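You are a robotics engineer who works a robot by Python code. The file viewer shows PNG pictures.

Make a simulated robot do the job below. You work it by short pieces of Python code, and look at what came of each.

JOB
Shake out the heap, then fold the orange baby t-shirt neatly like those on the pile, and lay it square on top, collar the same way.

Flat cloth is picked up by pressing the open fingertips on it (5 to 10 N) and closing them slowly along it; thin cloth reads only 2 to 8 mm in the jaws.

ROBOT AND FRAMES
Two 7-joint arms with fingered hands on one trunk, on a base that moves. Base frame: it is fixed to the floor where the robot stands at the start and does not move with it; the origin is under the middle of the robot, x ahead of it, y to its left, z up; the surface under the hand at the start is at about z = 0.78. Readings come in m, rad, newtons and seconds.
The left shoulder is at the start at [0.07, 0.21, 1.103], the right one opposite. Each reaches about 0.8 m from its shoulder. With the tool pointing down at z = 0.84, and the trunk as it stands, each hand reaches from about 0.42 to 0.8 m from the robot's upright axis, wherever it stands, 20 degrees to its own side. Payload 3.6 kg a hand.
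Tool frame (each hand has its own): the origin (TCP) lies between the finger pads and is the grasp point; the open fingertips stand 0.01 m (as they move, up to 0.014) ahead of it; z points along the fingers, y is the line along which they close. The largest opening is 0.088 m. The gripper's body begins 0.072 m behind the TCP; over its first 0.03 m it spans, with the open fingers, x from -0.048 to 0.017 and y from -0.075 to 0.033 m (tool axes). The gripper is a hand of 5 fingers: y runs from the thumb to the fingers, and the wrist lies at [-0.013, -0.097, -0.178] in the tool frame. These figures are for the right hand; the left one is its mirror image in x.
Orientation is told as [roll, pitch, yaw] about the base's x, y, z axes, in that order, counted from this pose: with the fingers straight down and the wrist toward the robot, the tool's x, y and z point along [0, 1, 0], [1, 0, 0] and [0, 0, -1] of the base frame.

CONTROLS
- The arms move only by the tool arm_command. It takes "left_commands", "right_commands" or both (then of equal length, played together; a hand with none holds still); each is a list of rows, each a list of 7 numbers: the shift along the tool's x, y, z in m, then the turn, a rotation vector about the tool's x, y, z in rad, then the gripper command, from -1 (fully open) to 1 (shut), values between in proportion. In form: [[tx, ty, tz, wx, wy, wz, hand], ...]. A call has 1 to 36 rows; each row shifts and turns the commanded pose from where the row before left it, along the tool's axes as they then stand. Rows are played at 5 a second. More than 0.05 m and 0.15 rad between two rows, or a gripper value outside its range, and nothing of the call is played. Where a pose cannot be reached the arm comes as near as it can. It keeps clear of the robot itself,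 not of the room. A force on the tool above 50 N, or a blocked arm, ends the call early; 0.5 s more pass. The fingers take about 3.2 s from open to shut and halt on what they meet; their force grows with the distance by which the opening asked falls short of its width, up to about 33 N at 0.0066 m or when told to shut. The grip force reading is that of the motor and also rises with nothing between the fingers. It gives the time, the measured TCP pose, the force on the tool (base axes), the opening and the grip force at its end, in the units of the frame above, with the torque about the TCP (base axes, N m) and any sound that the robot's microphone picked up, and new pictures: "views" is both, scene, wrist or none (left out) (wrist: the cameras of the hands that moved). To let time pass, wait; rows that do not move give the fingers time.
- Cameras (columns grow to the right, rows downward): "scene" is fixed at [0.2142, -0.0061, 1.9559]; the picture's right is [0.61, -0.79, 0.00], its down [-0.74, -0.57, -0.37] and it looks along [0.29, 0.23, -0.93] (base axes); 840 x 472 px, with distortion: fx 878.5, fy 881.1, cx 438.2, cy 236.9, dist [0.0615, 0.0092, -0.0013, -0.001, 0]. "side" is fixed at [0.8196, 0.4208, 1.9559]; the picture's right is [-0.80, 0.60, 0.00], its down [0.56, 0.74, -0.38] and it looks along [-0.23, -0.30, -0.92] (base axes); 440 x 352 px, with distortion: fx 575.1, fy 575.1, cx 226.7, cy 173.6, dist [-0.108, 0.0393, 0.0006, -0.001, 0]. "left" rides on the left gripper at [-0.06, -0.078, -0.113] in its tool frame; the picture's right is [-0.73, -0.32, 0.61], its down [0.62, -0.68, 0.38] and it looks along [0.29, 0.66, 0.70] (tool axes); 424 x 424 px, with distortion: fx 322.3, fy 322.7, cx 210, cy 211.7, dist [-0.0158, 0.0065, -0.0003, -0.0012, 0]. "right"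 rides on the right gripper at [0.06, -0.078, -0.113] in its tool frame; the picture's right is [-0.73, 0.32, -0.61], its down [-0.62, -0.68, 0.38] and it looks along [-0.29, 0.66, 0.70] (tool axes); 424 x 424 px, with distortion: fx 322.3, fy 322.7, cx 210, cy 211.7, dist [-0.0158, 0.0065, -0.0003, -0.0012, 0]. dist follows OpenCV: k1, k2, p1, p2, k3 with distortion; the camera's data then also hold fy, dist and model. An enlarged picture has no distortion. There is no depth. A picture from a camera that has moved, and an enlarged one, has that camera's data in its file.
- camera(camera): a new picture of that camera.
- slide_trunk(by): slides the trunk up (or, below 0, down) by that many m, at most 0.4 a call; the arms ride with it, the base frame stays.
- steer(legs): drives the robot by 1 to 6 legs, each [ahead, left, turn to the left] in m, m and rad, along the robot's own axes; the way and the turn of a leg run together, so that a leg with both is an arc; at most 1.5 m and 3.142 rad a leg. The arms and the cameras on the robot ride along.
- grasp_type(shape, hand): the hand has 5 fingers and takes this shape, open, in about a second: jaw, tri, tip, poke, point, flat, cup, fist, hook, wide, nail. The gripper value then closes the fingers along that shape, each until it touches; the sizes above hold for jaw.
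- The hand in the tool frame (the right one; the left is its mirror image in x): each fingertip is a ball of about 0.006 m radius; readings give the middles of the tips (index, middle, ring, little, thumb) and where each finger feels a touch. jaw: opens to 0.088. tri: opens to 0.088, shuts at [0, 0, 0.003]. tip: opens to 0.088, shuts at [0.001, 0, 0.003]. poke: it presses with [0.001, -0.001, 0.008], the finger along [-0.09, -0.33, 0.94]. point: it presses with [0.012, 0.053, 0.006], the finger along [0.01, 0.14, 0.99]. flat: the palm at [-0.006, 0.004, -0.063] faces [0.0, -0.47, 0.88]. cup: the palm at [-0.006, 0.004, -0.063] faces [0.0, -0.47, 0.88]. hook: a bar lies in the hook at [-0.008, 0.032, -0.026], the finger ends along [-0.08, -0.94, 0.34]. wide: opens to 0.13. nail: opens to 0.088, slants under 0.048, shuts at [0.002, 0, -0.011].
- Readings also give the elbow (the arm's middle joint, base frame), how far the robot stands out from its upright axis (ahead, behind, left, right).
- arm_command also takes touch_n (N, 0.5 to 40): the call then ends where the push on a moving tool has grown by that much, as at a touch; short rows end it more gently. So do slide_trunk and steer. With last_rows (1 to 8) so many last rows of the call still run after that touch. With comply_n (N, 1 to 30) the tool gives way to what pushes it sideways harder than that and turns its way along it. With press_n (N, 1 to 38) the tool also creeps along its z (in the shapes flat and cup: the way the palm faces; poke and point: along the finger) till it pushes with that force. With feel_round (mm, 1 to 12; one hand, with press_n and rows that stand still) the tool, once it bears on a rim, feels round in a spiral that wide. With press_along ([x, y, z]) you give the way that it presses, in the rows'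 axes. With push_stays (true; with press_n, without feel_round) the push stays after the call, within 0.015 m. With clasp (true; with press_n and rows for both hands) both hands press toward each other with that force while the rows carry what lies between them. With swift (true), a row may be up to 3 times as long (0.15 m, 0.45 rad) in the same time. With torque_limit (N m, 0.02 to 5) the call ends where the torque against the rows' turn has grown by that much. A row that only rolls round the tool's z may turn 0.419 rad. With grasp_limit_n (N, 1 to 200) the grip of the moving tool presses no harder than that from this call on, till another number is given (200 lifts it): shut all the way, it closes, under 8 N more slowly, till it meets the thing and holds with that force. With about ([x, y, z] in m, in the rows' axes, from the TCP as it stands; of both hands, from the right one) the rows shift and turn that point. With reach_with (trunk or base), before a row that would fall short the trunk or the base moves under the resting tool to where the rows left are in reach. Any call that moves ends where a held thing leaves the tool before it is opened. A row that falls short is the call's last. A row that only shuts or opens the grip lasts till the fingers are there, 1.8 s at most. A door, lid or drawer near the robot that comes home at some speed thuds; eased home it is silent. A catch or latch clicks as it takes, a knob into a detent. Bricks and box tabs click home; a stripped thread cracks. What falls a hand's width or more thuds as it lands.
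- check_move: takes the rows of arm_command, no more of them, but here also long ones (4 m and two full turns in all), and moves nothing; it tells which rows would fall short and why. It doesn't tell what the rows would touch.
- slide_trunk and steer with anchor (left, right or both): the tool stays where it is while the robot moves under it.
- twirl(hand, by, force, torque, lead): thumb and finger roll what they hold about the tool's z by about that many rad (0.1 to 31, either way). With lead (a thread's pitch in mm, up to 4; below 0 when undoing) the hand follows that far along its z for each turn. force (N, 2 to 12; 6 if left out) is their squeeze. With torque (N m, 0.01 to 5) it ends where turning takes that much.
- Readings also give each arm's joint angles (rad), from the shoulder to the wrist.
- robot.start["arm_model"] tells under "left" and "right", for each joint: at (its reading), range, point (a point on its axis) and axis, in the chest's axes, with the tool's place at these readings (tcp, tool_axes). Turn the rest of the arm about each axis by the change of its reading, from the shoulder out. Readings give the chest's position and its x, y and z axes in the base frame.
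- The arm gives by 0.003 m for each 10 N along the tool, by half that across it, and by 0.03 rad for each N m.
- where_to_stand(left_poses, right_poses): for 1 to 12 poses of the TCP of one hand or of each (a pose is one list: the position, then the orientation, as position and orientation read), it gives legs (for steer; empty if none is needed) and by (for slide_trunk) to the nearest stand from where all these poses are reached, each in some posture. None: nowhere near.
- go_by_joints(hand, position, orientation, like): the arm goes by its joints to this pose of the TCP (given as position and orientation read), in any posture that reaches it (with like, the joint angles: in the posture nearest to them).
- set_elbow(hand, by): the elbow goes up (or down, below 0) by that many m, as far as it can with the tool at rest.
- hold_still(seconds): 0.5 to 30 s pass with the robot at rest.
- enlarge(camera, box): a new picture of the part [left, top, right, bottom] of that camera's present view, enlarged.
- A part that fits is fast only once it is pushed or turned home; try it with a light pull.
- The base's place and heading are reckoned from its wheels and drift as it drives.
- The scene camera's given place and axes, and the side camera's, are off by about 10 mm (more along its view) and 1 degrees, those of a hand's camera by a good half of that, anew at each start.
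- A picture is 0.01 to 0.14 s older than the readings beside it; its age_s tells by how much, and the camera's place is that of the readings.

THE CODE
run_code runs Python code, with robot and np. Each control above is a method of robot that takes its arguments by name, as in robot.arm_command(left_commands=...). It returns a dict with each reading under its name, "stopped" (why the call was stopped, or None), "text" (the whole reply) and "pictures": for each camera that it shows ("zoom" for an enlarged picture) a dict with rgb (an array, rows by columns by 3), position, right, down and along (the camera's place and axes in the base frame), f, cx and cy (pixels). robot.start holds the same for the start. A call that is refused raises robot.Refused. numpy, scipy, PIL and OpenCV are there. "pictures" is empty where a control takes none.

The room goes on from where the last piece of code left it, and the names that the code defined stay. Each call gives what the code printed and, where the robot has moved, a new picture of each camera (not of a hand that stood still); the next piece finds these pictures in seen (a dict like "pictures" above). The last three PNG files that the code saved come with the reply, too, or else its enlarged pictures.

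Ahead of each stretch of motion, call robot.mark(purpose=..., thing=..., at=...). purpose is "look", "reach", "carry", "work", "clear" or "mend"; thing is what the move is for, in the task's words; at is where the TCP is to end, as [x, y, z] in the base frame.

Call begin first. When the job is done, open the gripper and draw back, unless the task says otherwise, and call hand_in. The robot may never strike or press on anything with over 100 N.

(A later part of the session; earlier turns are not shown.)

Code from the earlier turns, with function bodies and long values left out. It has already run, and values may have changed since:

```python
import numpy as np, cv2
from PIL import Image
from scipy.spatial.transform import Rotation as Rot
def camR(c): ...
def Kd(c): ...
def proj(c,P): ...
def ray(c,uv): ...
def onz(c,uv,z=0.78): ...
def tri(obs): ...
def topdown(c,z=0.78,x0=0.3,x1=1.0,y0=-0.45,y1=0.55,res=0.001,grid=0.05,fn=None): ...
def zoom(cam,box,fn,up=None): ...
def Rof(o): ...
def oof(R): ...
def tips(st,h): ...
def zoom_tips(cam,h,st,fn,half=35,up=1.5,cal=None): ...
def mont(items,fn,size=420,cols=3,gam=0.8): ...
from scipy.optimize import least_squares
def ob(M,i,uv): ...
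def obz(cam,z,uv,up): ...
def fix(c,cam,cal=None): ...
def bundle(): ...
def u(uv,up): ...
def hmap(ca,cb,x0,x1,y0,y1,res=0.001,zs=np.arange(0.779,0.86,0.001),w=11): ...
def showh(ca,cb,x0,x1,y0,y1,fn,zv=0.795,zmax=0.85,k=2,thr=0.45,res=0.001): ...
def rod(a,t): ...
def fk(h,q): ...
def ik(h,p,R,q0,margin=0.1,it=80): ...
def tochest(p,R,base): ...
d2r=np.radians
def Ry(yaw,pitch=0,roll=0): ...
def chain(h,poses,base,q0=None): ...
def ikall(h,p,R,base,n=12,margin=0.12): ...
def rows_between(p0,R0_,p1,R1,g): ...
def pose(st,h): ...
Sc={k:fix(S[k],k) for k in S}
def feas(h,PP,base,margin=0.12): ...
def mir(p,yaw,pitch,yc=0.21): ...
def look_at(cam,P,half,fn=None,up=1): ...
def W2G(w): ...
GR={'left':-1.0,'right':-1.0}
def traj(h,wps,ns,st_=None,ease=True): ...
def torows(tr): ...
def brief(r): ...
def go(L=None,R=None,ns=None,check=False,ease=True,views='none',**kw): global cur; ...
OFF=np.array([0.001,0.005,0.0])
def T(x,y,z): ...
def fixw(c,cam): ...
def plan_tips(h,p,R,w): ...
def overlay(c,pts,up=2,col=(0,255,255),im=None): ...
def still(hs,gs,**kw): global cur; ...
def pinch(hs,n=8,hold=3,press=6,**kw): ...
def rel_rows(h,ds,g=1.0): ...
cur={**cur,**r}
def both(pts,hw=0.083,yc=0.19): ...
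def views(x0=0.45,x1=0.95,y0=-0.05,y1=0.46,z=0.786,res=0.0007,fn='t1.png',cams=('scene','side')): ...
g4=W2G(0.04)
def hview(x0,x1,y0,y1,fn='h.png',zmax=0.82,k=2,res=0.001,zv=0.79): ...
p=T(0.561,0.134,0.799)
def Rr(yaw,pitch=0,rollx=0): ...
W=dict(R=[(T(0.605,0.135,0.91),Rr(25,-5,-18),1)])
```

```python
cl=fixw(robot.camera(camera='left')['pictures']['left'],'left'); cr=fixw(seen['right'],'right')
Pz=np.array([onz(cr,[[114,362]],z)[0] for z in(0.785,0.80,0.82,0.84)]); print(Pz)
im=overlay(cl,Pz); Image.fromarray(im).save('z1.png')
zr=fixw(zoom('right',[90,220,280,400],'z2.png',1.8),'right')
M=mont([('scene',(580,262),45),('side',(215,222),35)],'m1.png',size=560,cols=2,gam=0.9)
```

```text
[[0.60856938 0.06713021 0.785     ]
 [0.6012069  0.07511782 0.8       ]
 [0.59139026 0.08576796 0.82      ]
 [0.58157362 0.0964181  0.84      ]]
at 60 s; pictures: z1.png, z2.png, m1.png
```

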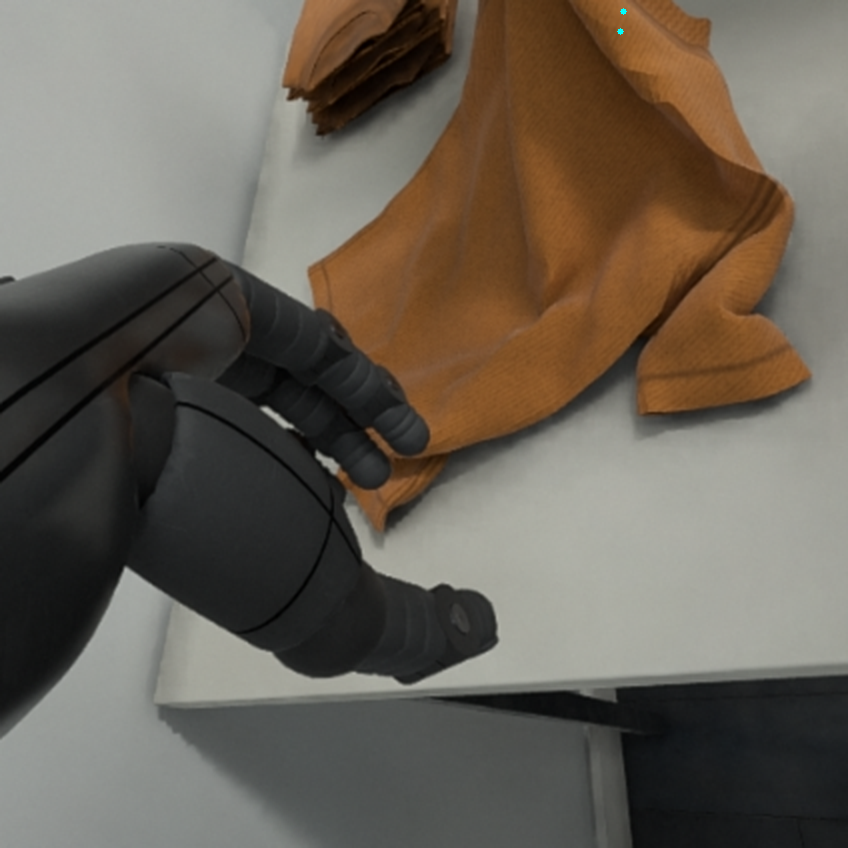

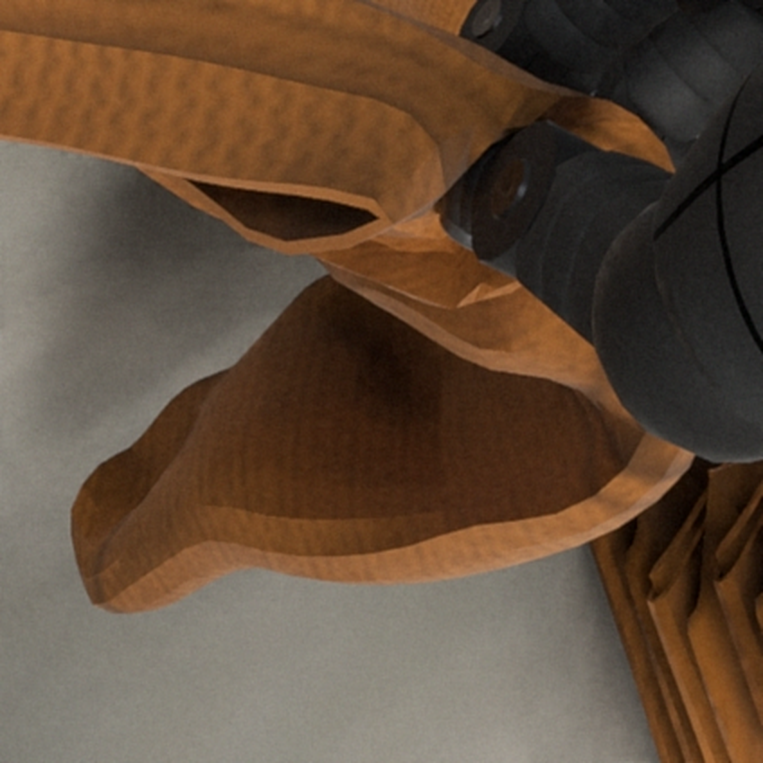

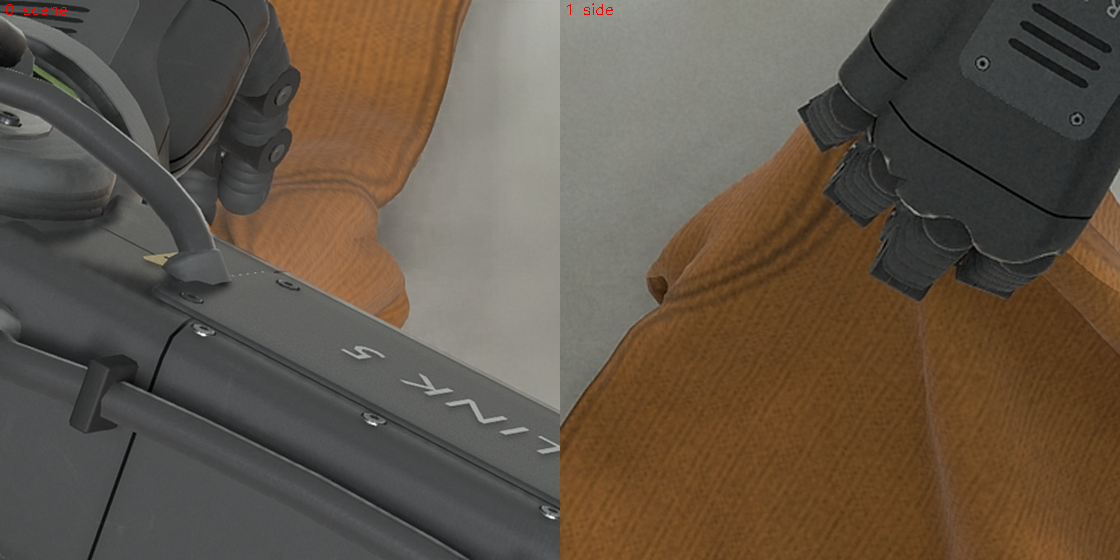

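```python
W=dict(R=[(T(0.602,0.142,0.875),Rr(25,-5,-18),1),(T(0.595,0.178,0.842),Rr(25,-5,-18),1),(T(0.585,0.205,0.815),Rr(25,-5,-14),1)])
go(**W,ns=[4,4,4],check=True)
r=go(**W,ns=[4,4,4])
```

```text
right max step [0.014 0.023]
every row is in reach
right fingertips at the last pose, as now bent (base frame): [[0.594, 0.219, 0.809], [0.598, 0.206, 0.814], [0.599, 0.19, 0.82], [0.605, 0.182, 0.833], [0.59, 0.214, 0.816]]
t 63.1 stopped None
left [0.6213, 0.4156, 0.9197] [0.0, -0.3, -60.0] F [0.2, -0.7, 0.0] w 0.039 gf 0.0 q [1.49, 1.18, -1.49, 1.96, 1.75, -0.97, -0.34] el [0.35, 0.686, 1.0939]
right [0.5873, 0.2099, 0.8152] [-13.1, 0.9, 25.4] F [1.0, -0.9, 1.7] w 0.0024 gf 33.3 q [1.74, 0.25, -2.11, 2.05, 0.76, -1.22, 1.58] el [0.512, -0.059, 1.139]
  | right joints allow a turn about the tool's z of: [1.222, -0.873]
at 63 s; pictures: scene, right, side
```

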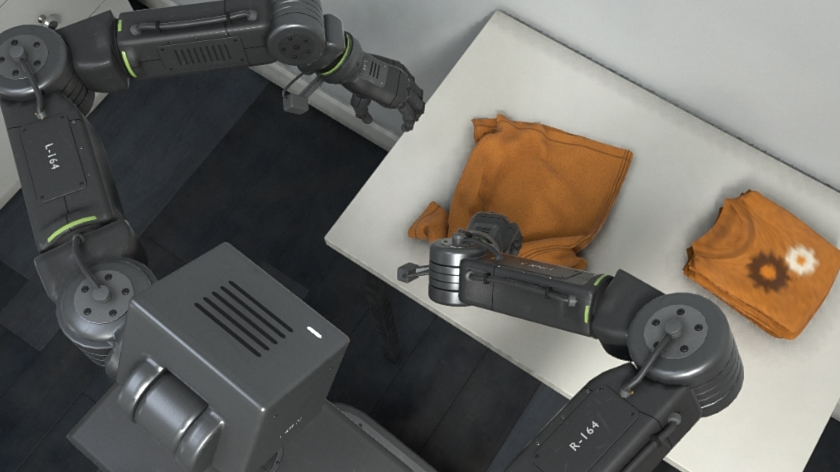

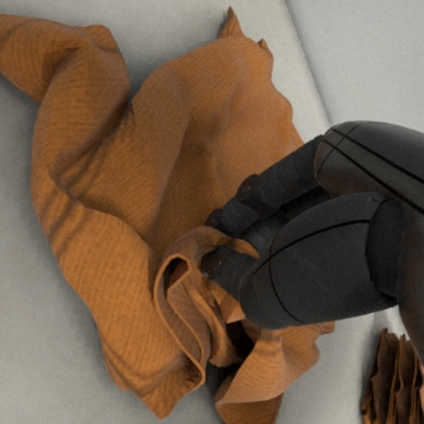

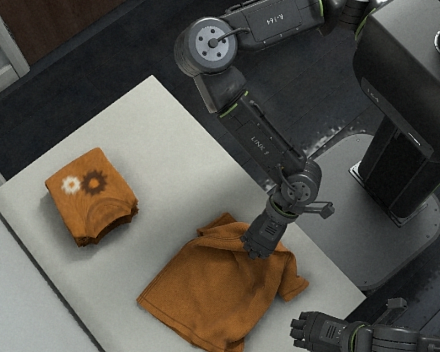

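```python
robot.mark(purpose='clear',thing='orange baby t-shirt',at=list(T(0.60,0.03,0.90)))
r=still(['right'],{'right':list(np.linspace(1,g4,5)[1:])+[g4]*1})
W=dict(R=[(T(0.583,0.195,0.87),Rr(30,-3,-10),g4),(T(0.60,0.03,0.90),Ry(70),g4)])
r=go(**W,ns=[4,8])
views(y0=-0.02,y1=0.47)
```

```text
t 65.7 stopped None
left [0.6213, 0.4156, 0.9197] [0.0, -0.3, -60.0] F [0.3, -0.9, 0.2] w 0.039 gf 0.1 q [1.49, 1.18, -1.49, 1.96, 1.75, -0.97, -0.34] el [0.35, 0.686, 1.0939]
right [0.5869, 0.2095, 0.8147] [-13.1, 0.9, 25.4] F [0.3, -1.0, 1.5] w 0.0396 gf 0.0 q [1.74, 0.25, -2.11, 2.06, 0.76, -1.22, 1.58] el [0.512, -0.06, 1.138]
  | right joints allow a turn about the tool's z of: [1.222, -0.873]
t 68.7 stopped None
left [0.6213, 0.4148, 0.9198] [0.0, -0.3, -60.0] F [-0.3, -0.4, 0.6] w 0.039 gf 0.1 q [1.49, 1.18, -1.49, 1.96, 1.75, -0.97, -0.34] el [0.35, 0.686, 1.093]
right [0.6001, 0.0345, 0.8996] [0.3, -0.3, 70.0] F [0.0, 0.6, -0.5] w 0.0399 gf 0.0 q [1.92, 1.07, -2.08, 2.01, 1.95, -0.72, -0.5] el [0.376, -0.264, 1.147]
  | right joints allow a turn about the tool's z of: [3.142, -1.571]
at 69 s; pictures: scene, right, side, t1.png
```

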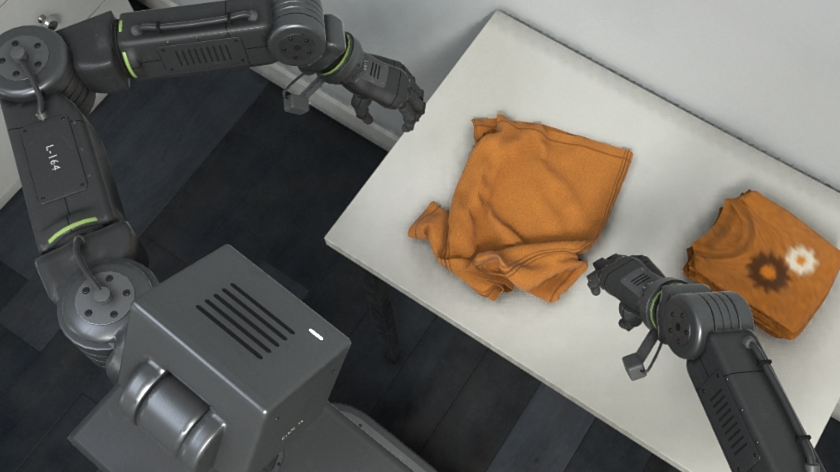

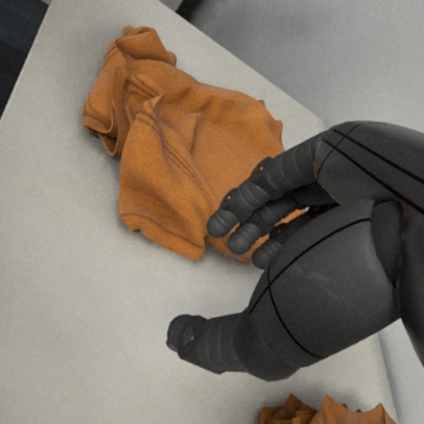

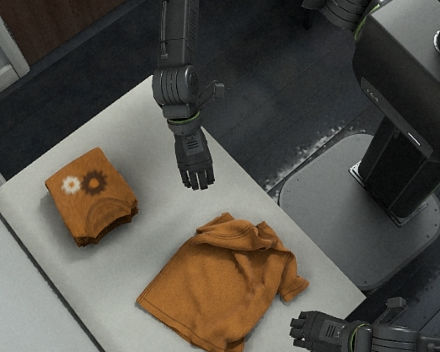

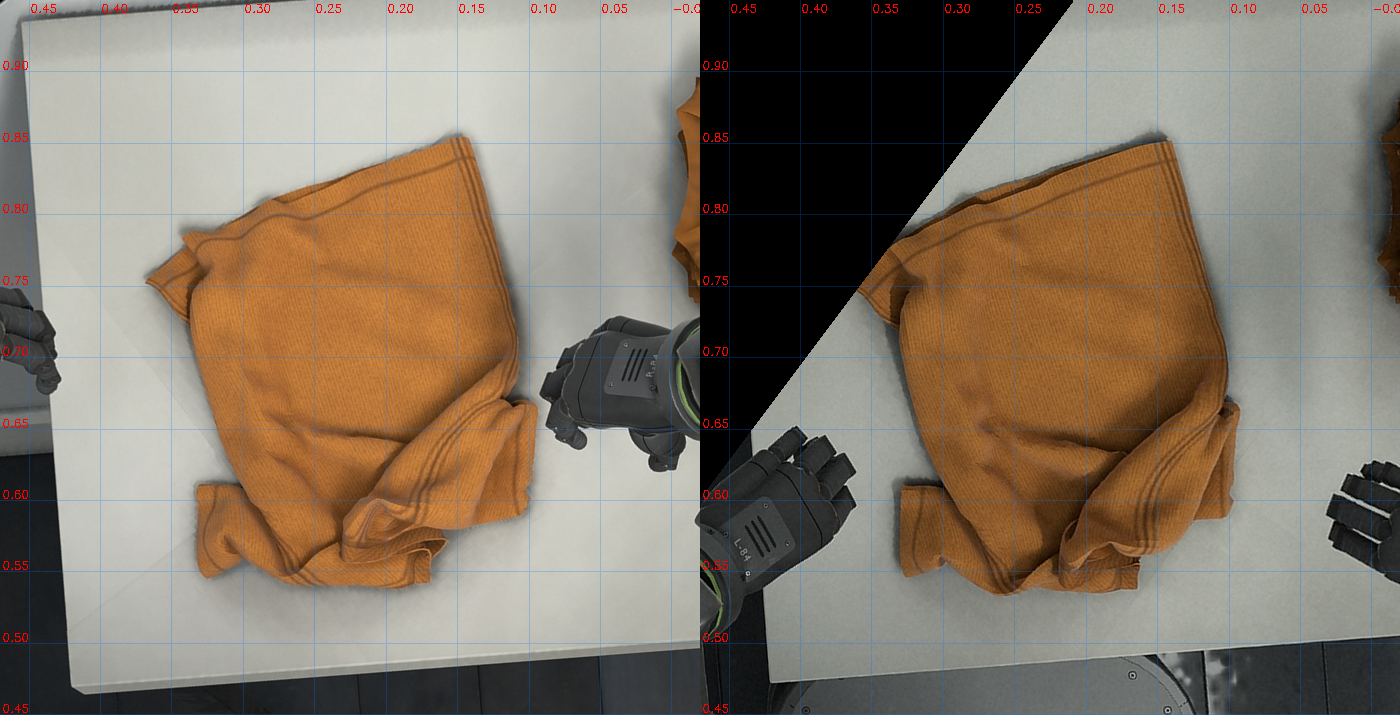

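```python
g3=W2G(0.032)
pl=T(0.567,0.325,0.794); pr=T(0.611,0.106,0.794)
W=dict(L=[(pl+[0,0.004,0.04],Ry(-86),g3),(pl,Ry(-88),g3)],R=[(pr+[0,-0.004,0.04],Ry(82),g3),(pr,Ry(84),g3)])
go(**W,ns=[7,5],check=True)
robot.mark(purpose='reach',thing='orange baby t-shirt, both cuffs',at=list(pl))
r=go(**W,ns=[7,5])
r=still(['left','right'],{h:[GR[h]]*4 for h in GR},press_n=6)
```

```text
left max step [0.023 0.084]
right max step [0.017 0.038]
every row is in reach
left fingertips at the last pose, as now bent (base frame): [[0.564, 0.304, 0.791], [0.578, 0.305, 0.791], [0.592, 0.305, 0.794], [0.605, 0.304, 0.804], [0.567, 0.356, 0.791]]
right fingertips at the last pose, as now bent (base frame): [[0.611, 0.136, 0.791], [0.625, 0.136, 0.791], [0.639, 0.134, 0.794], [0.652, 0.135, 0.804], [0.61, 0.084, 0.792]]
t 71.7 stopped None
left [0.5682, 0.331, 0.7941] [-0.2, 0.0, -87.8] F [0.2, 0.0, 1.0] w 0.0321 gf 0.1 q [1.25, 0.96, -1.6, 1.92, 1.73, -0.83, -0.75] el [0.396, 0.649, 1.042]
right [0.6125, 0.11, 0.7935] [-0.2, 0.2, 83.5] F [-0.1, 0.3, 1.7] w 0.0342 gf 0.1 q [1.61, 0.75, -2.05, 1.78, 1.96, -0.57, -0.74] el [0.453, -0.198, 1.102]
  | left joints allow a turn about the tool's z of: [2.618, -1.571]
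  | right joints allow a turn about the tool's z of: [0.175, -1.745]
t 73.1 stopped None
left [0.568, 0.3301, 0.7922] [0.0, -0.2, -87.8] F [0.3, 0.0, 6.1] w 0.0318 gf 0.0 q [1.24, 0.96, -1.6, 1.92, 1.72, -0.83, -0.76] el [0.396, 0.649, 1.041]
right [0.6129, 0.1102, 0.7922] [-0.2, 0.1, 83.5] F [0.2, 0.1, 3.5] w 0.0345 gf 0.1 q [1.6, 0.75, -2.05, 1.77, 1.96, -0.57, -0.74] el [0.454, -0.197, 1.1]
  | left joints allow a turn about the tool's z of: [2.618, -1.571]
  | right joints allow a turn about the tool's z of: [0.175, -1.745]
at 73 s; pictures: scene, right, left, side
```

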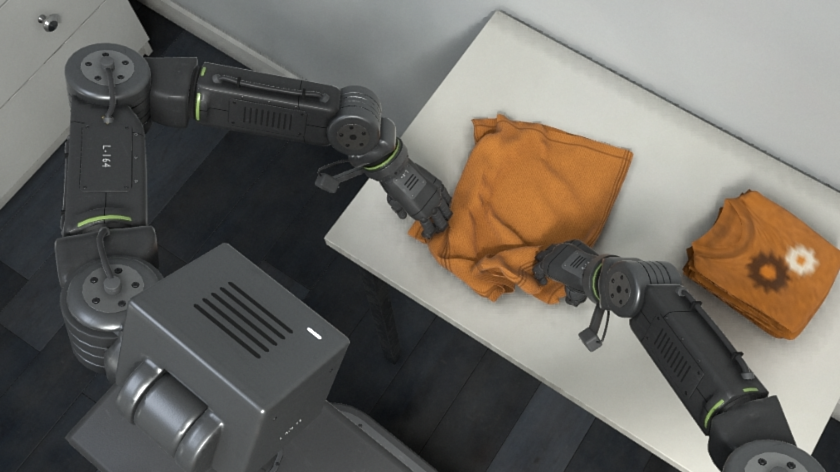

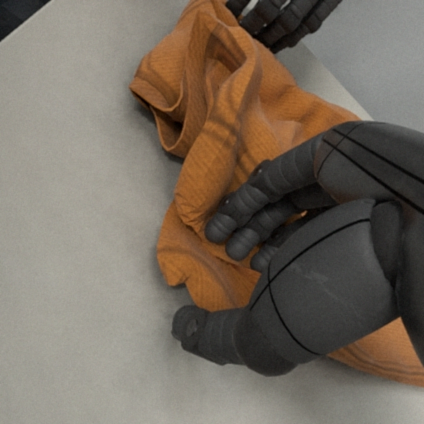

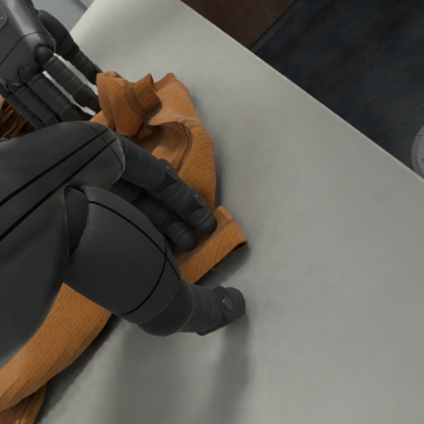

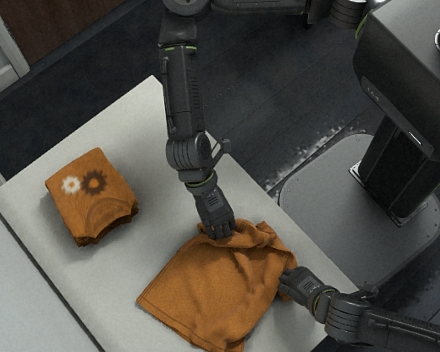

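```python
robot.mark(purpose='work',thing='orange baby t-shirt, spread the sleeves',at=list(T(0.555,0.375,0.84)))
r=pinch(['left','right'],n=7,hold=2)
def across(cx,cy,a_deg,hw,z):
    a=d2r(a_deg); e=np.array([-np.sin(a),np.cos(a)])
    return T(cx+hw*e[0],cy+hw*e[1],z),T(cx-hw*e[0],cy-hw*e[1],z)
l2,r2=across(0.58,0.205,8,0.17,0.845)
W=dict(L=[(pl+[0,0.008,0.02],Ry(-86),1),(l2,Ry(-82),1)],R=[(pr+[0,-0.008,0.02],Ry(85),1),(r2,Ry(92),1)])
r=go(**W,ns=[3,7])
```

```text
t 77.6 stopped None
left [0.5674, 0.3306, 0.7911] [-0.1, -0.2, -87.9] F [-1.6, -0.1, 8.5] w 0.0033 gf 33.0 q [1.24, 0.96, -1.6, 1.92, 1.73, -0.83, -0.76] el [0.396, 0.649, 1.04]
right [0.6129, 0.1103, 0.7916] [-0.2, 0.0, 84.0] F [1.4, -1.0, 7.0] w 0.0039 gf 33.3 q [1.59, 0.75, -2.04, 1.76, 1.97, -0.58, -0.77] el [0.454, -0.197, 1.098]
  | left joints allow a turn about the tool's z of: [2.618, -1.571]
  | right joints allow a turn about the tool's z of: [0.175, -1.745]
t 80.2 stopped None
left [0.5578, 0.3782, 0.8431] [0.0, 0.2, -82.2] F [0.0, -1.3, -0.4] w 0.0 gf 32.7 q [1.3, 1.16, -1.53, 2.05, 1.78, -0.9, -0.7] el [0.353, 0.682, 1.067]
right [0.6044, 0.0412, 0.8421] [0.0, 0.0, 91.8] F [0.1, 0.6, 0.6] w 0.0039 gf 32.7 q [1.62, 0.96, -1.91, 1.8, 2.11, -0.87, -1.05] el [0.41, -0.243, 1.107]
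  | left joints allow a turn about the tool's z of: [2.618, -2.967]
  | right joints allow a turn about the tool's z of: [0.524, -1.396]
at 80 s; pictures: scene, right, left, side
```

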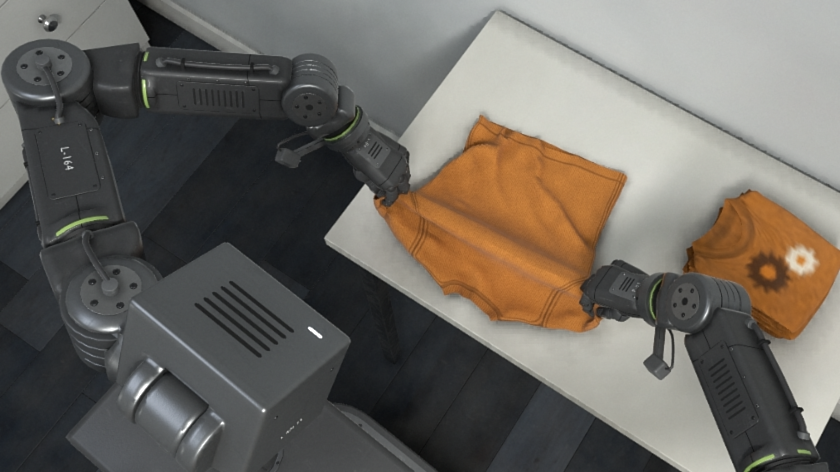

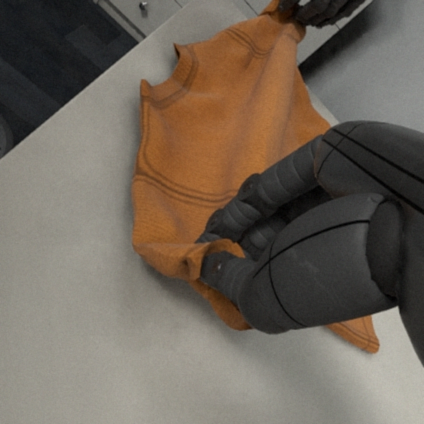

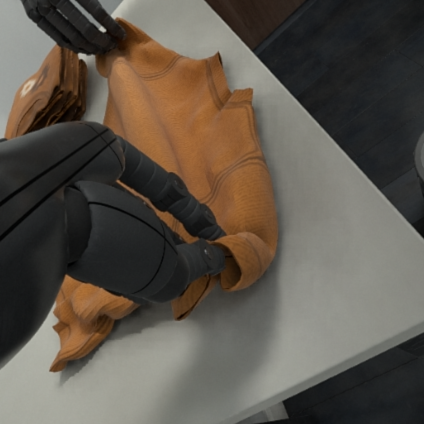

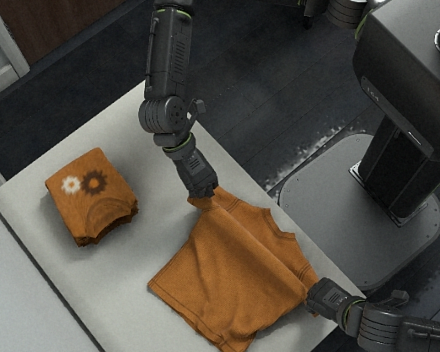

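```python
views(y0=-0.02,y1=0.47)
z=zoom('scene',[420,255,540,335],'z1.png',1.3)
z=zoom('left',[170,20,290,140],'z2.png',1.6)
```

```text
at 80 s; pictures: t1.png, z1.png, z2.png
```

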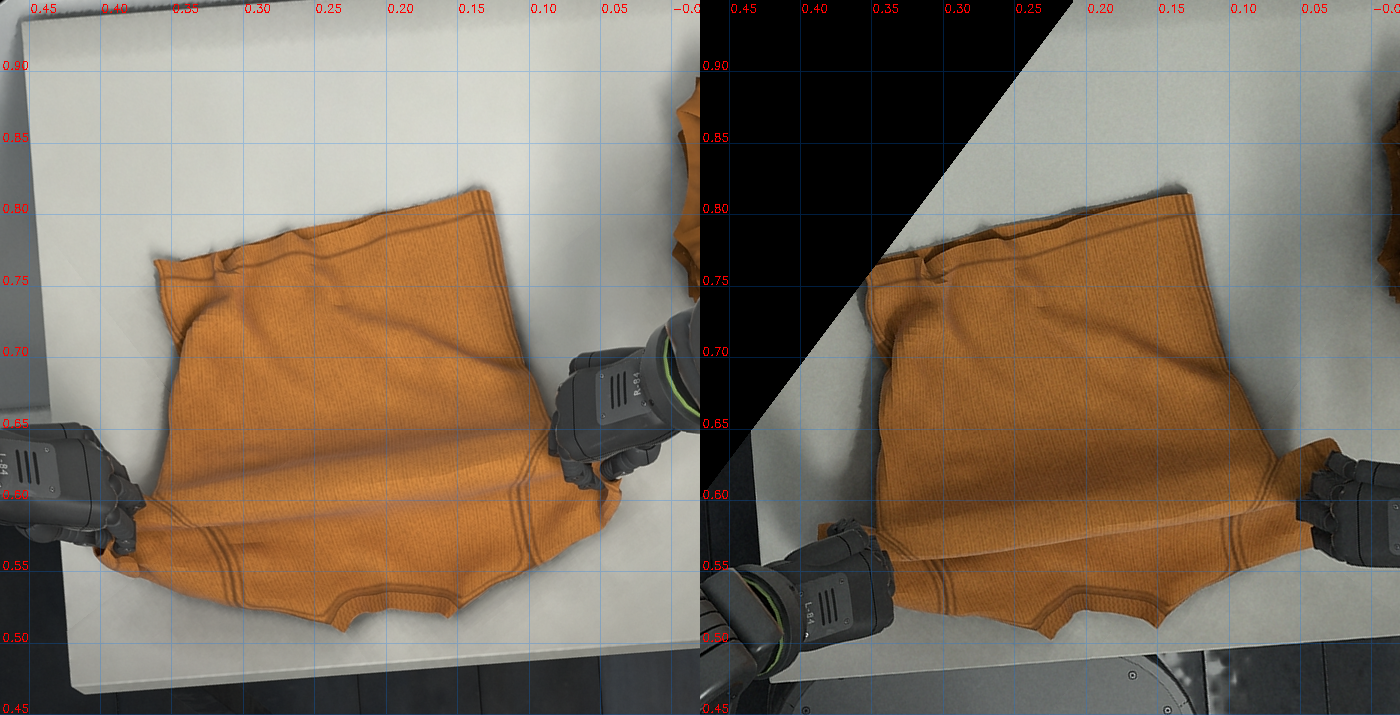

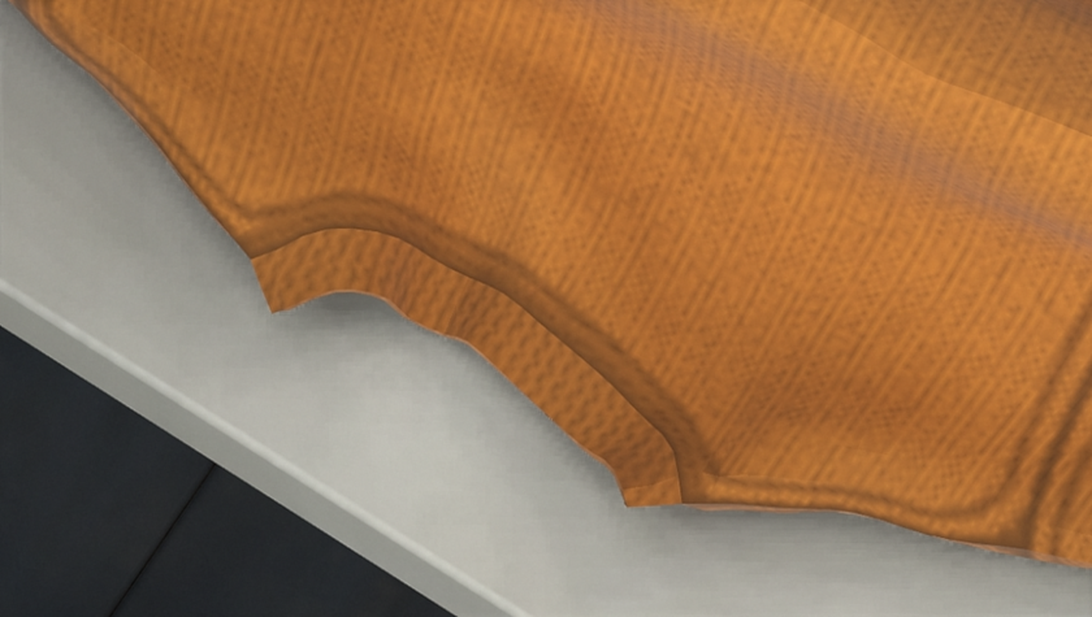

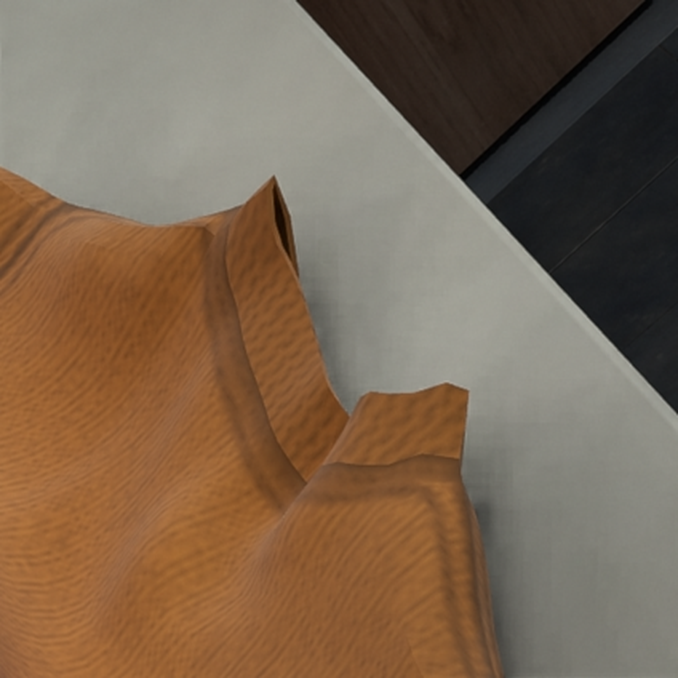

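```python
l3,r3=across(0.602,0.207,9,0.171,0.797)
robot.mark(purpose='carry',thing='orange baby t-shirt, lay the sleeves flat',at=list(l3))
r=go(L=[(l3,Ry(-80),1)],R=[(r3,Ry(95),1)],ns=[6])
robot.mark(purpose='clear',thing='orange baby t-shirt',at=list(T(0.74,0.41,0.89)))
r=still(['left','right'],{h:list(np.linspace(1,g4,5)[1:])+[g4]*1 for h in GR})
W=dict(L=[(l3+[0,0.016,0.04],Ry(-78),g4),(T(0.73,0.42,0.89),Ry(-55),g4)],R=[(r3+[0,-0.016,0.04],Ry(92),g4),(T(0.74,0.06,0.90),Ry(55),g4)])
r=go(**W,ns=[4,8])
views(y0=-0.02,y1=0.47)
```

```text
t 82.1 stopped None
left [0.5761, 0.3812, 0.7965] [-0.1, 0.3, -79.9] F [-0.8, -1.1, 1.1] w 0.0 gf 32.6 q [1.25, 1.1, -1.58, 1.94, 1.75, -0.82, -0.74] el [0.364, 0.673, 1.049]
right [0.6298, 0.0432, 0.7976] [-0.1, 0.0, 94.9] F [0.5, 1.4, 0.3] w 0.0039 gf 32.9 q [1.54, 0.85, -1.92, 1.61, 2.19, -0.86, -1.24] el [0.433, -0.22, 1.084]
  | left joints allow a turn about the tool's z of: [2.618, -1.571]
  | right joints allow a turn about the tool's z of: [0.524, -1.222]
t 85.9 stopped None
left [0.5763, 0.3812, 0.7966] [0.0, 0.3, -79.9] F [-0.7, -0.8, 0.8] w 0.0366 gf 0.1 q [1.25, 1.1, -1.58, 1.94, 1.75, -0.82, -0.74] el [0.364, 0.674, 1.049]
right [0.6297, 0.0443, 0.7978] [-0.1, 0.0, 94.9] F [0.2, -0.1, 0.2] w 0.039 gf 0.1 q [1.54, 0.85, -1.92, 1.61, 2.18, -0.86, -1.23] el [0.434, -0.22, 1.084]
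  | left joints allow a turn about the tool's z of: [2.618, -1.571]
  | right joints allow a turn about the tool's z of: [0.524, -1.222]
t 89.3 stopped None
left [0.731, 0.4253, 0.8895] [-0.3, 0.0, -55.1] F [-0.7, -0.5, 0.2] w 0.0369 gf 0.0 q [1.44, 0.91, -1.47, 1.46, 1.79, -0.97, -0.52] el [0.418, 0.637, 1.077]
right [0.7415, 0.0652, 0.8999] [0.2, 0.1, 54.9] F [-0.2, -0.4, 0.4] w 0.039 gf 0.0 q [1.81, 0.7, -2.02, 1.47, 2.03, -0.69, -0.39] el [0.459, -0.184, 1.15]
  | left joints allow a turn about the tool's z of: [0.698, -2.443]
  | right joints allow a turn about the tool's z of: [0.349, -0.873]
at 89 s; pictures: scene, right, left, side, t1.png
```

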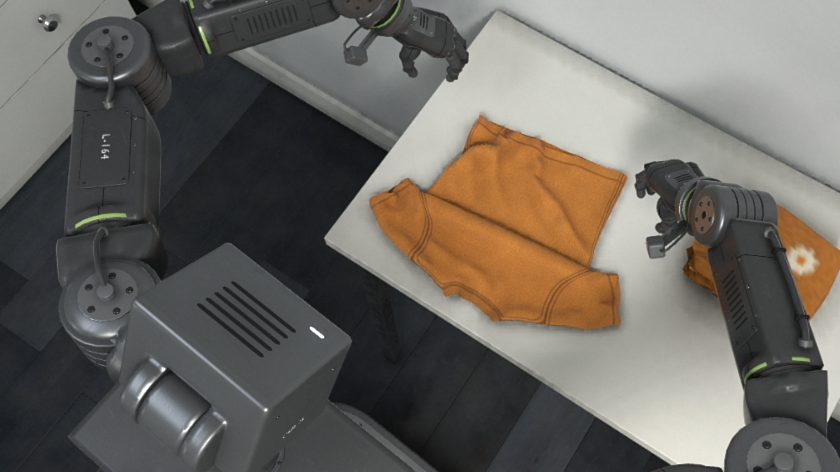

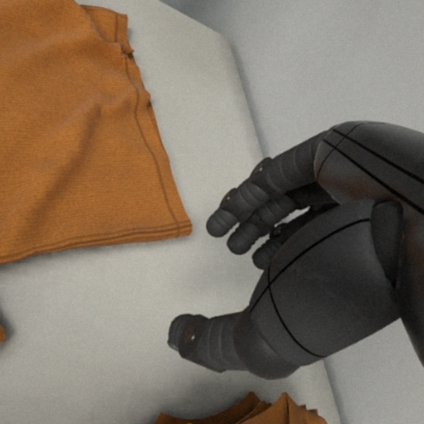

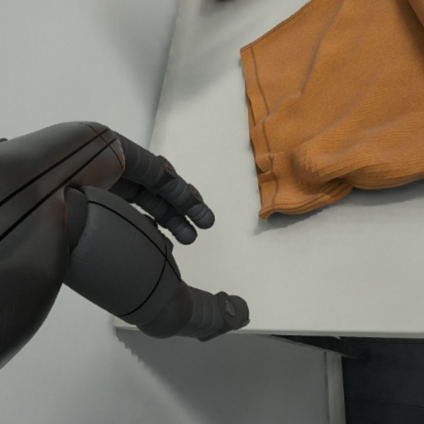

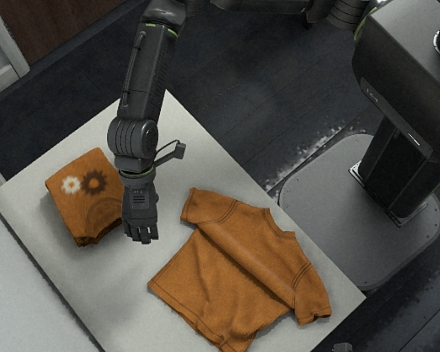

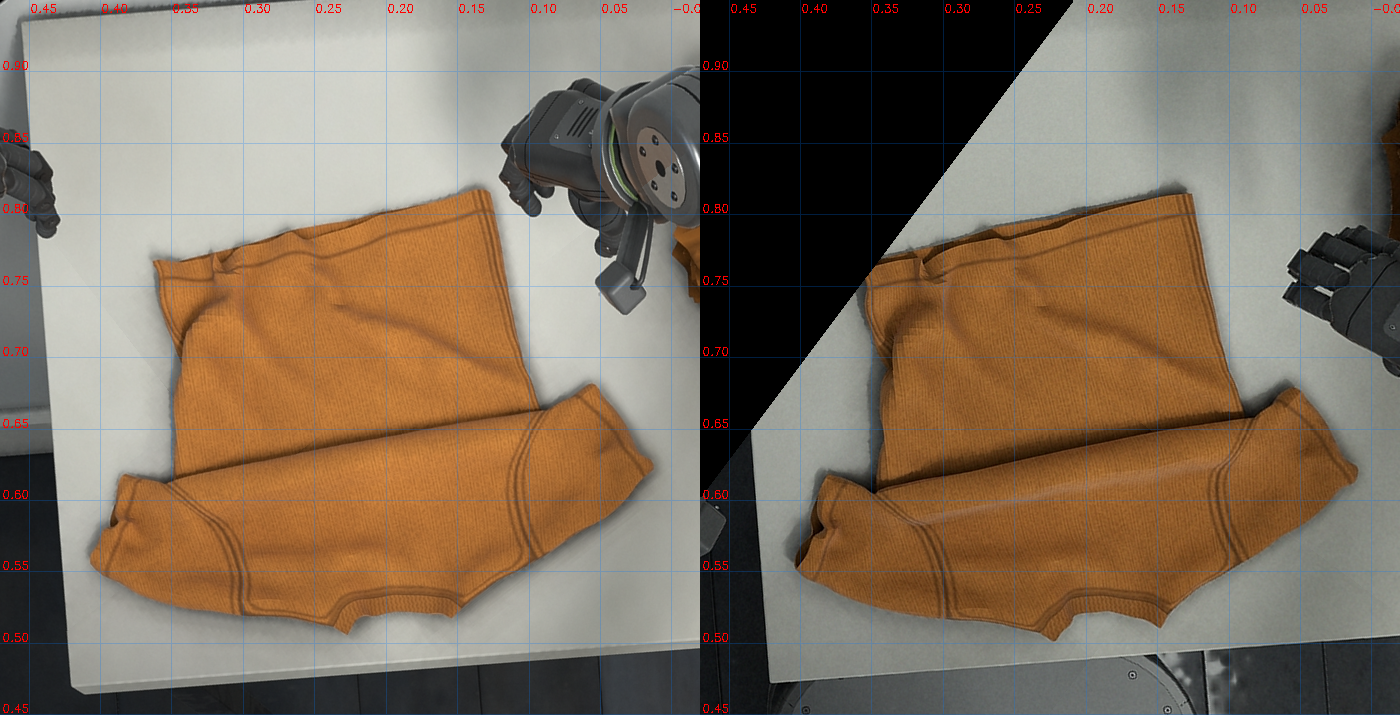

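```python
def Rt(yaw,tilt=0,rollx=0): return Rot.from_euler('x',d2r(rollx)).as_matrix()@Rot.from_euler('y',d2r(-tilt)).as_matrix()@Ry(yaw)
pl=T(0.748,0.353,0.795); pr=T(0.797,0.130,0.795)
RL=Rt(-72,6); RR=Rt(88,10)
l2,r2=T(0.826,0.374,0.82),T(0.870,0.146,0.82)
W=dict(L=[(pl+[0,0.006,0.04],RL,g3),(pl,RL,g3),(l2,Rt(-65,15),g3)],R=[(pr+[-0.004,-0.006,0.04],RR,g3),(pr,RR,g3),(r2,Rt(80,22),g3)])
go(**W,ns=[7,5,8],check=True)
```

```text
left max step [0.015 0.06 ]
right max step [0.019 0.116]
right hand would fall short: row 20 (row 20: the arm is stretched; short by 0.007 m and 0.017 rad; the last pose is in reach with the trunk moved by -0.05 m; with reach_with the robot looks for a place from which the rows are in reach)
left fingertips at the last pose, as now bent (base frame): [[0.834, 0.353, 0.82], [0.847, 0.359, 0.822], [0.858, 0.365, 0.829], [0.868, 0.369, 0.842], [0.817, 0.403, 0.815]]
right fingertips at the last pose, as now bent (base frame): [[0.871, 0.178, 0.817], [0.884, 0.176, 0.822], [0.896, 0.173, 0.83], [0.904, 0.173, 0.844], [0.867, 0.126, 0.816]]
at 89 s; pictures: scene, side
```

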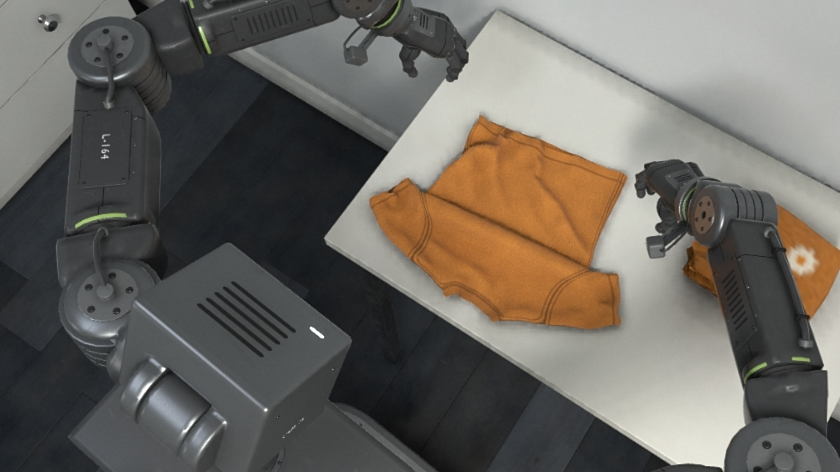

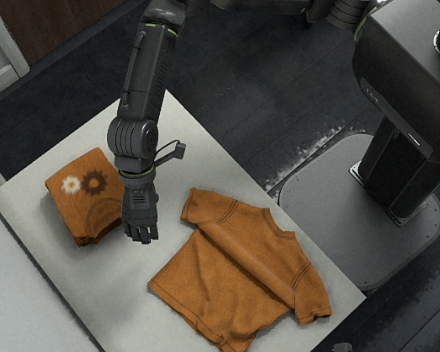

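```python
robot.mark(purpose='reach',thing='orange baby t-shirt, hem corners',at=[0.806,0.168,0.90])
r=robot.steer(legs=[[0.05,-0.015,0.16]]); cur={**cur,**r}; brief(r); print(r['robot x, y, heading'])
```

```text
t 91.1 stopped None
left [0.7385, 0.5063, 0.8904] [-0.1, -0.2, -45.9] F [0.4, -0.6, -0.4] w 0.0369 gf 0.1 q [1.44, 0.91, -1.47, 1.46, 1.79, -0.97, -0.52] el [0.396, 0.666, 1.077]
right [0.8063, 0.1525, 0.9003] [0.1, 0.1, 64.1] F [0.5, -1.1, -0.2] w 0.039 gf 0.0 q [1.81, 0.7, -2.02, 1.47, 2.03, -0.69, -0.39] el [0.568, -0.138, 1.15]
[0.1917, 0.1934, 0.167]
at 91 s; pictures: scene, right, left, side
```

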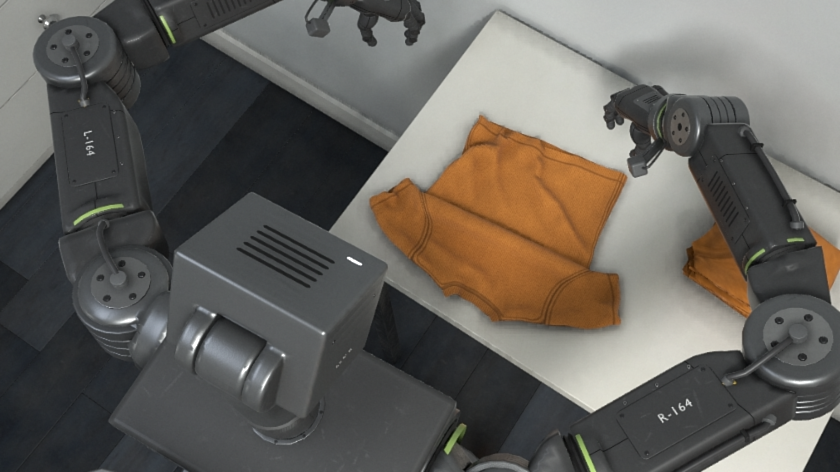

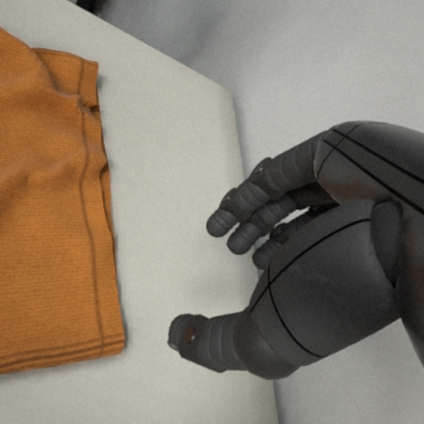

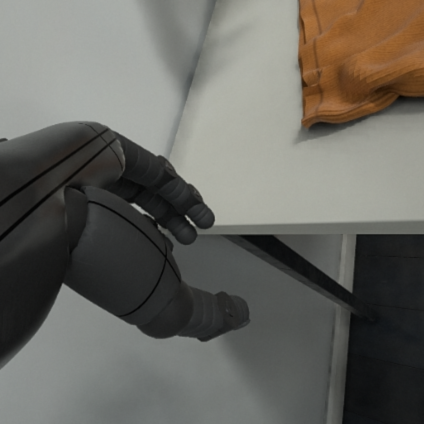

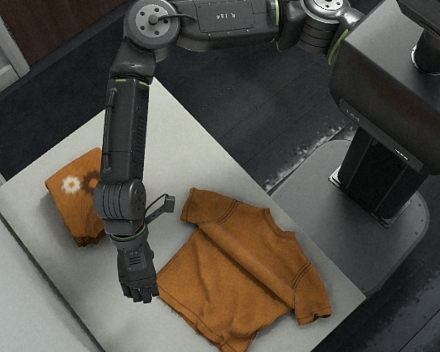

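```python
M=mont([('scene',(625,178),18),('side',(150,286),14),('right',(120,348),22),('scene',(482,120),18),('left',(308,122),22),('right',(95,66),22)],'m1.png',size=400)
```

```text
at 91 s; pictures: m1.png
```

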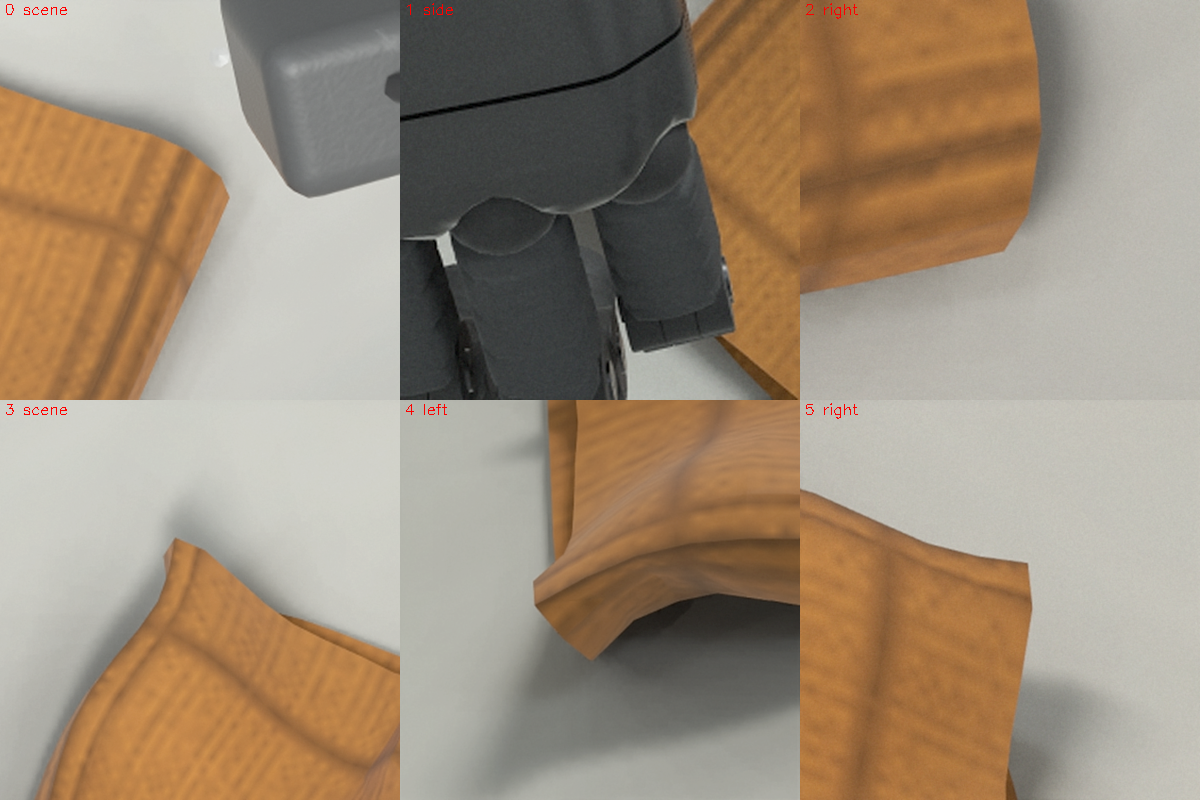

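```python
def fitoff(pts,zprior={}):
    names=list(pts)
    def cam(o,off):
        d=fix(o[1],o[0])
        if o[0] in('left','right'): d['position']=d['position']-off
        return d
    x0=np.r_[OFF[:2],np.concatenate([tri([(cam(o,OFF),o[2]) for o in pts[n]])[0] for n in names])]
    def res(x):
        off=np.r_[x[:2],0]; out=list((x[:2]-OFF[:2])/0.006)
        for j,n in enumerate(names):
            P=x[2+3*j:5+3*j]
            for o in pts[n]:
                c=cam(o,off); out+=list((proj(c,P)[0]-o[2])/c['f']*(camR(c)@(P-c['position']))[2]/0.001)
            if n in zprior: out.append((P[2]-zprior[n][0])/zprior[n][1])
        return np.array(out)
    s=least_squares(res,x0); print('off',np.round(s.x[:2],4),'res',np.round(s.fun[2:],1)); print({n:np.round(s.x[2+3*j:5+3*j],4).tolist() for j,n in enumerate(names)}); return np.r_[s.x[:2],0]
o=fitoff({'r':[ob(M,0,(152,243)),ob(M,2,(845,172))],'l':[ob(M,3,(177,539)),ob(M,4,(535,600)),ob(M,5,(1028,564))],'l2':[ob(M,3,(166,632)),ob(M,4,(683,545)),ob(M,5,(885,550))]},{'r':(0.79,0.003)})
```

```text
off [-0.      0.0041] res [ 0.6  1.   0.4 -1.   0.2  0.2 -0.6  0.   0.  -0.6  0.1 -0.9 -0.5 -0.3
 -0.5 -0.3  0.7]
{'r': [0.8009, 0.1298, 0.7906], 'l': [0.7617, 0.3588, 0.8002], 'l2': [0.7497, 0.3529, 0.798]}
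at 91 s; pictures: none, as the robot has not moved
```

```python
OFF=np.array([0.0,0.0042,0])
pl=T(0.745,0.351,0.795); pr=T(0.796,0.130,0.795)
RL=Rt(-70,5); RR=Rt(92,8)
l2,r2=T(0.826,0.374,0.82),T(0.870,0.146,0.82)
W=dict(L=[(pl+[0,0.008,0.045],RL,g3),(pl,RL,g3),(l2,Rt(-68,15),g3)],R=[(pr+[0,-0.002,0.04],RR,g3),(pr,RR,g3),(r2,Rt(88,18),g3)])
go(**W,ns=[7,5,8],check=True)
robot.mark(purpose='reach',thing='orange baby t-shirt, hem corners',at=list(pl))
r=go(L=W['L'][:2],R=W['R'][:2],ns=[7,5])
r=still(['left','right'],{h:[GR[h]]*4 for h in GR},press_n=6)
```

```text
left max step [0.028 0.082]
right max step [0.013 0.097]
every row is in reach
left fingertips at the last pose, as now bent (base frame): [[0.832, 0.352, 0.818], [0.845, 0.357, 0.82], [0.857, 0.362, 0.828], [0.866, 0.365, 0.841], [0.818, 0.403, 0.814]]
right fingertips at the last pose, as now bent (base frame): [[0.867, 0.177, 0.815], [0.881, 0.176, 0.82], [0.893, 0.176, 0.827], [0.902, 0.177, 0.841], [0.87, 0.124, 0.817]]
t 93.9 stopped None
left [0.7456, 0.355, 0.7942] [4.6, -1.7, -70.1] F [0.1, 0.1, 0.2] w 0.0315 gf 0.0 q [1.26, 0.59, -1.49, 1.38, 1.74, -0.85, -0.8] el [0.457, 0.597, 1.02]
right [0.7966, 0.1337, 0.7944] [-7.7, 0.1, 92.0] F [-0.2, 0.2, 2.0] w 0.0336 gf 0.1 q [1.48, 0.7, -1.84, 1.32, 2.13, -0.76, -1.18] el [0.571, -0.139, 1.07]
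  | left joints allow a turn about the tool's z of: [0.873, -2.967]
  | right joints allow a turn about the tool's z of: [0.349, -0.873]
t 95.4 stopped None
left [0.7461, 0.3553, 0.7908] [4.6, -1.6, -70.0] F [-0.3, 0.6, 5.9] w 0.0327 gf 0.1 q [1.25, 0.58, -1.49, 1.36, 1.74, -0.84, -0.81] el [0.458, 0.595, 1.018]
right [0.7964, 0.1338, 0.7921] [-7.8, 0.0, 92.0] F [-0.8, 0.1, 3.7] w 0.033 gf 0.0 q [1.46, 0.7, -1.83, 1.31, 2.13, -0.76, -1.18] el [0.571, -0.137, 1.068]
  | left_touch: [-, -, -, -, [-0.0049, -0.0265, 0.0104]]
  | left joints allow a turn about the tool's z of: [0.873, -2.967]
  | right joints allow a turn about the tool's z of: [0.349, -0.873]
at 95 s; pictures: scene, right, left, side
```

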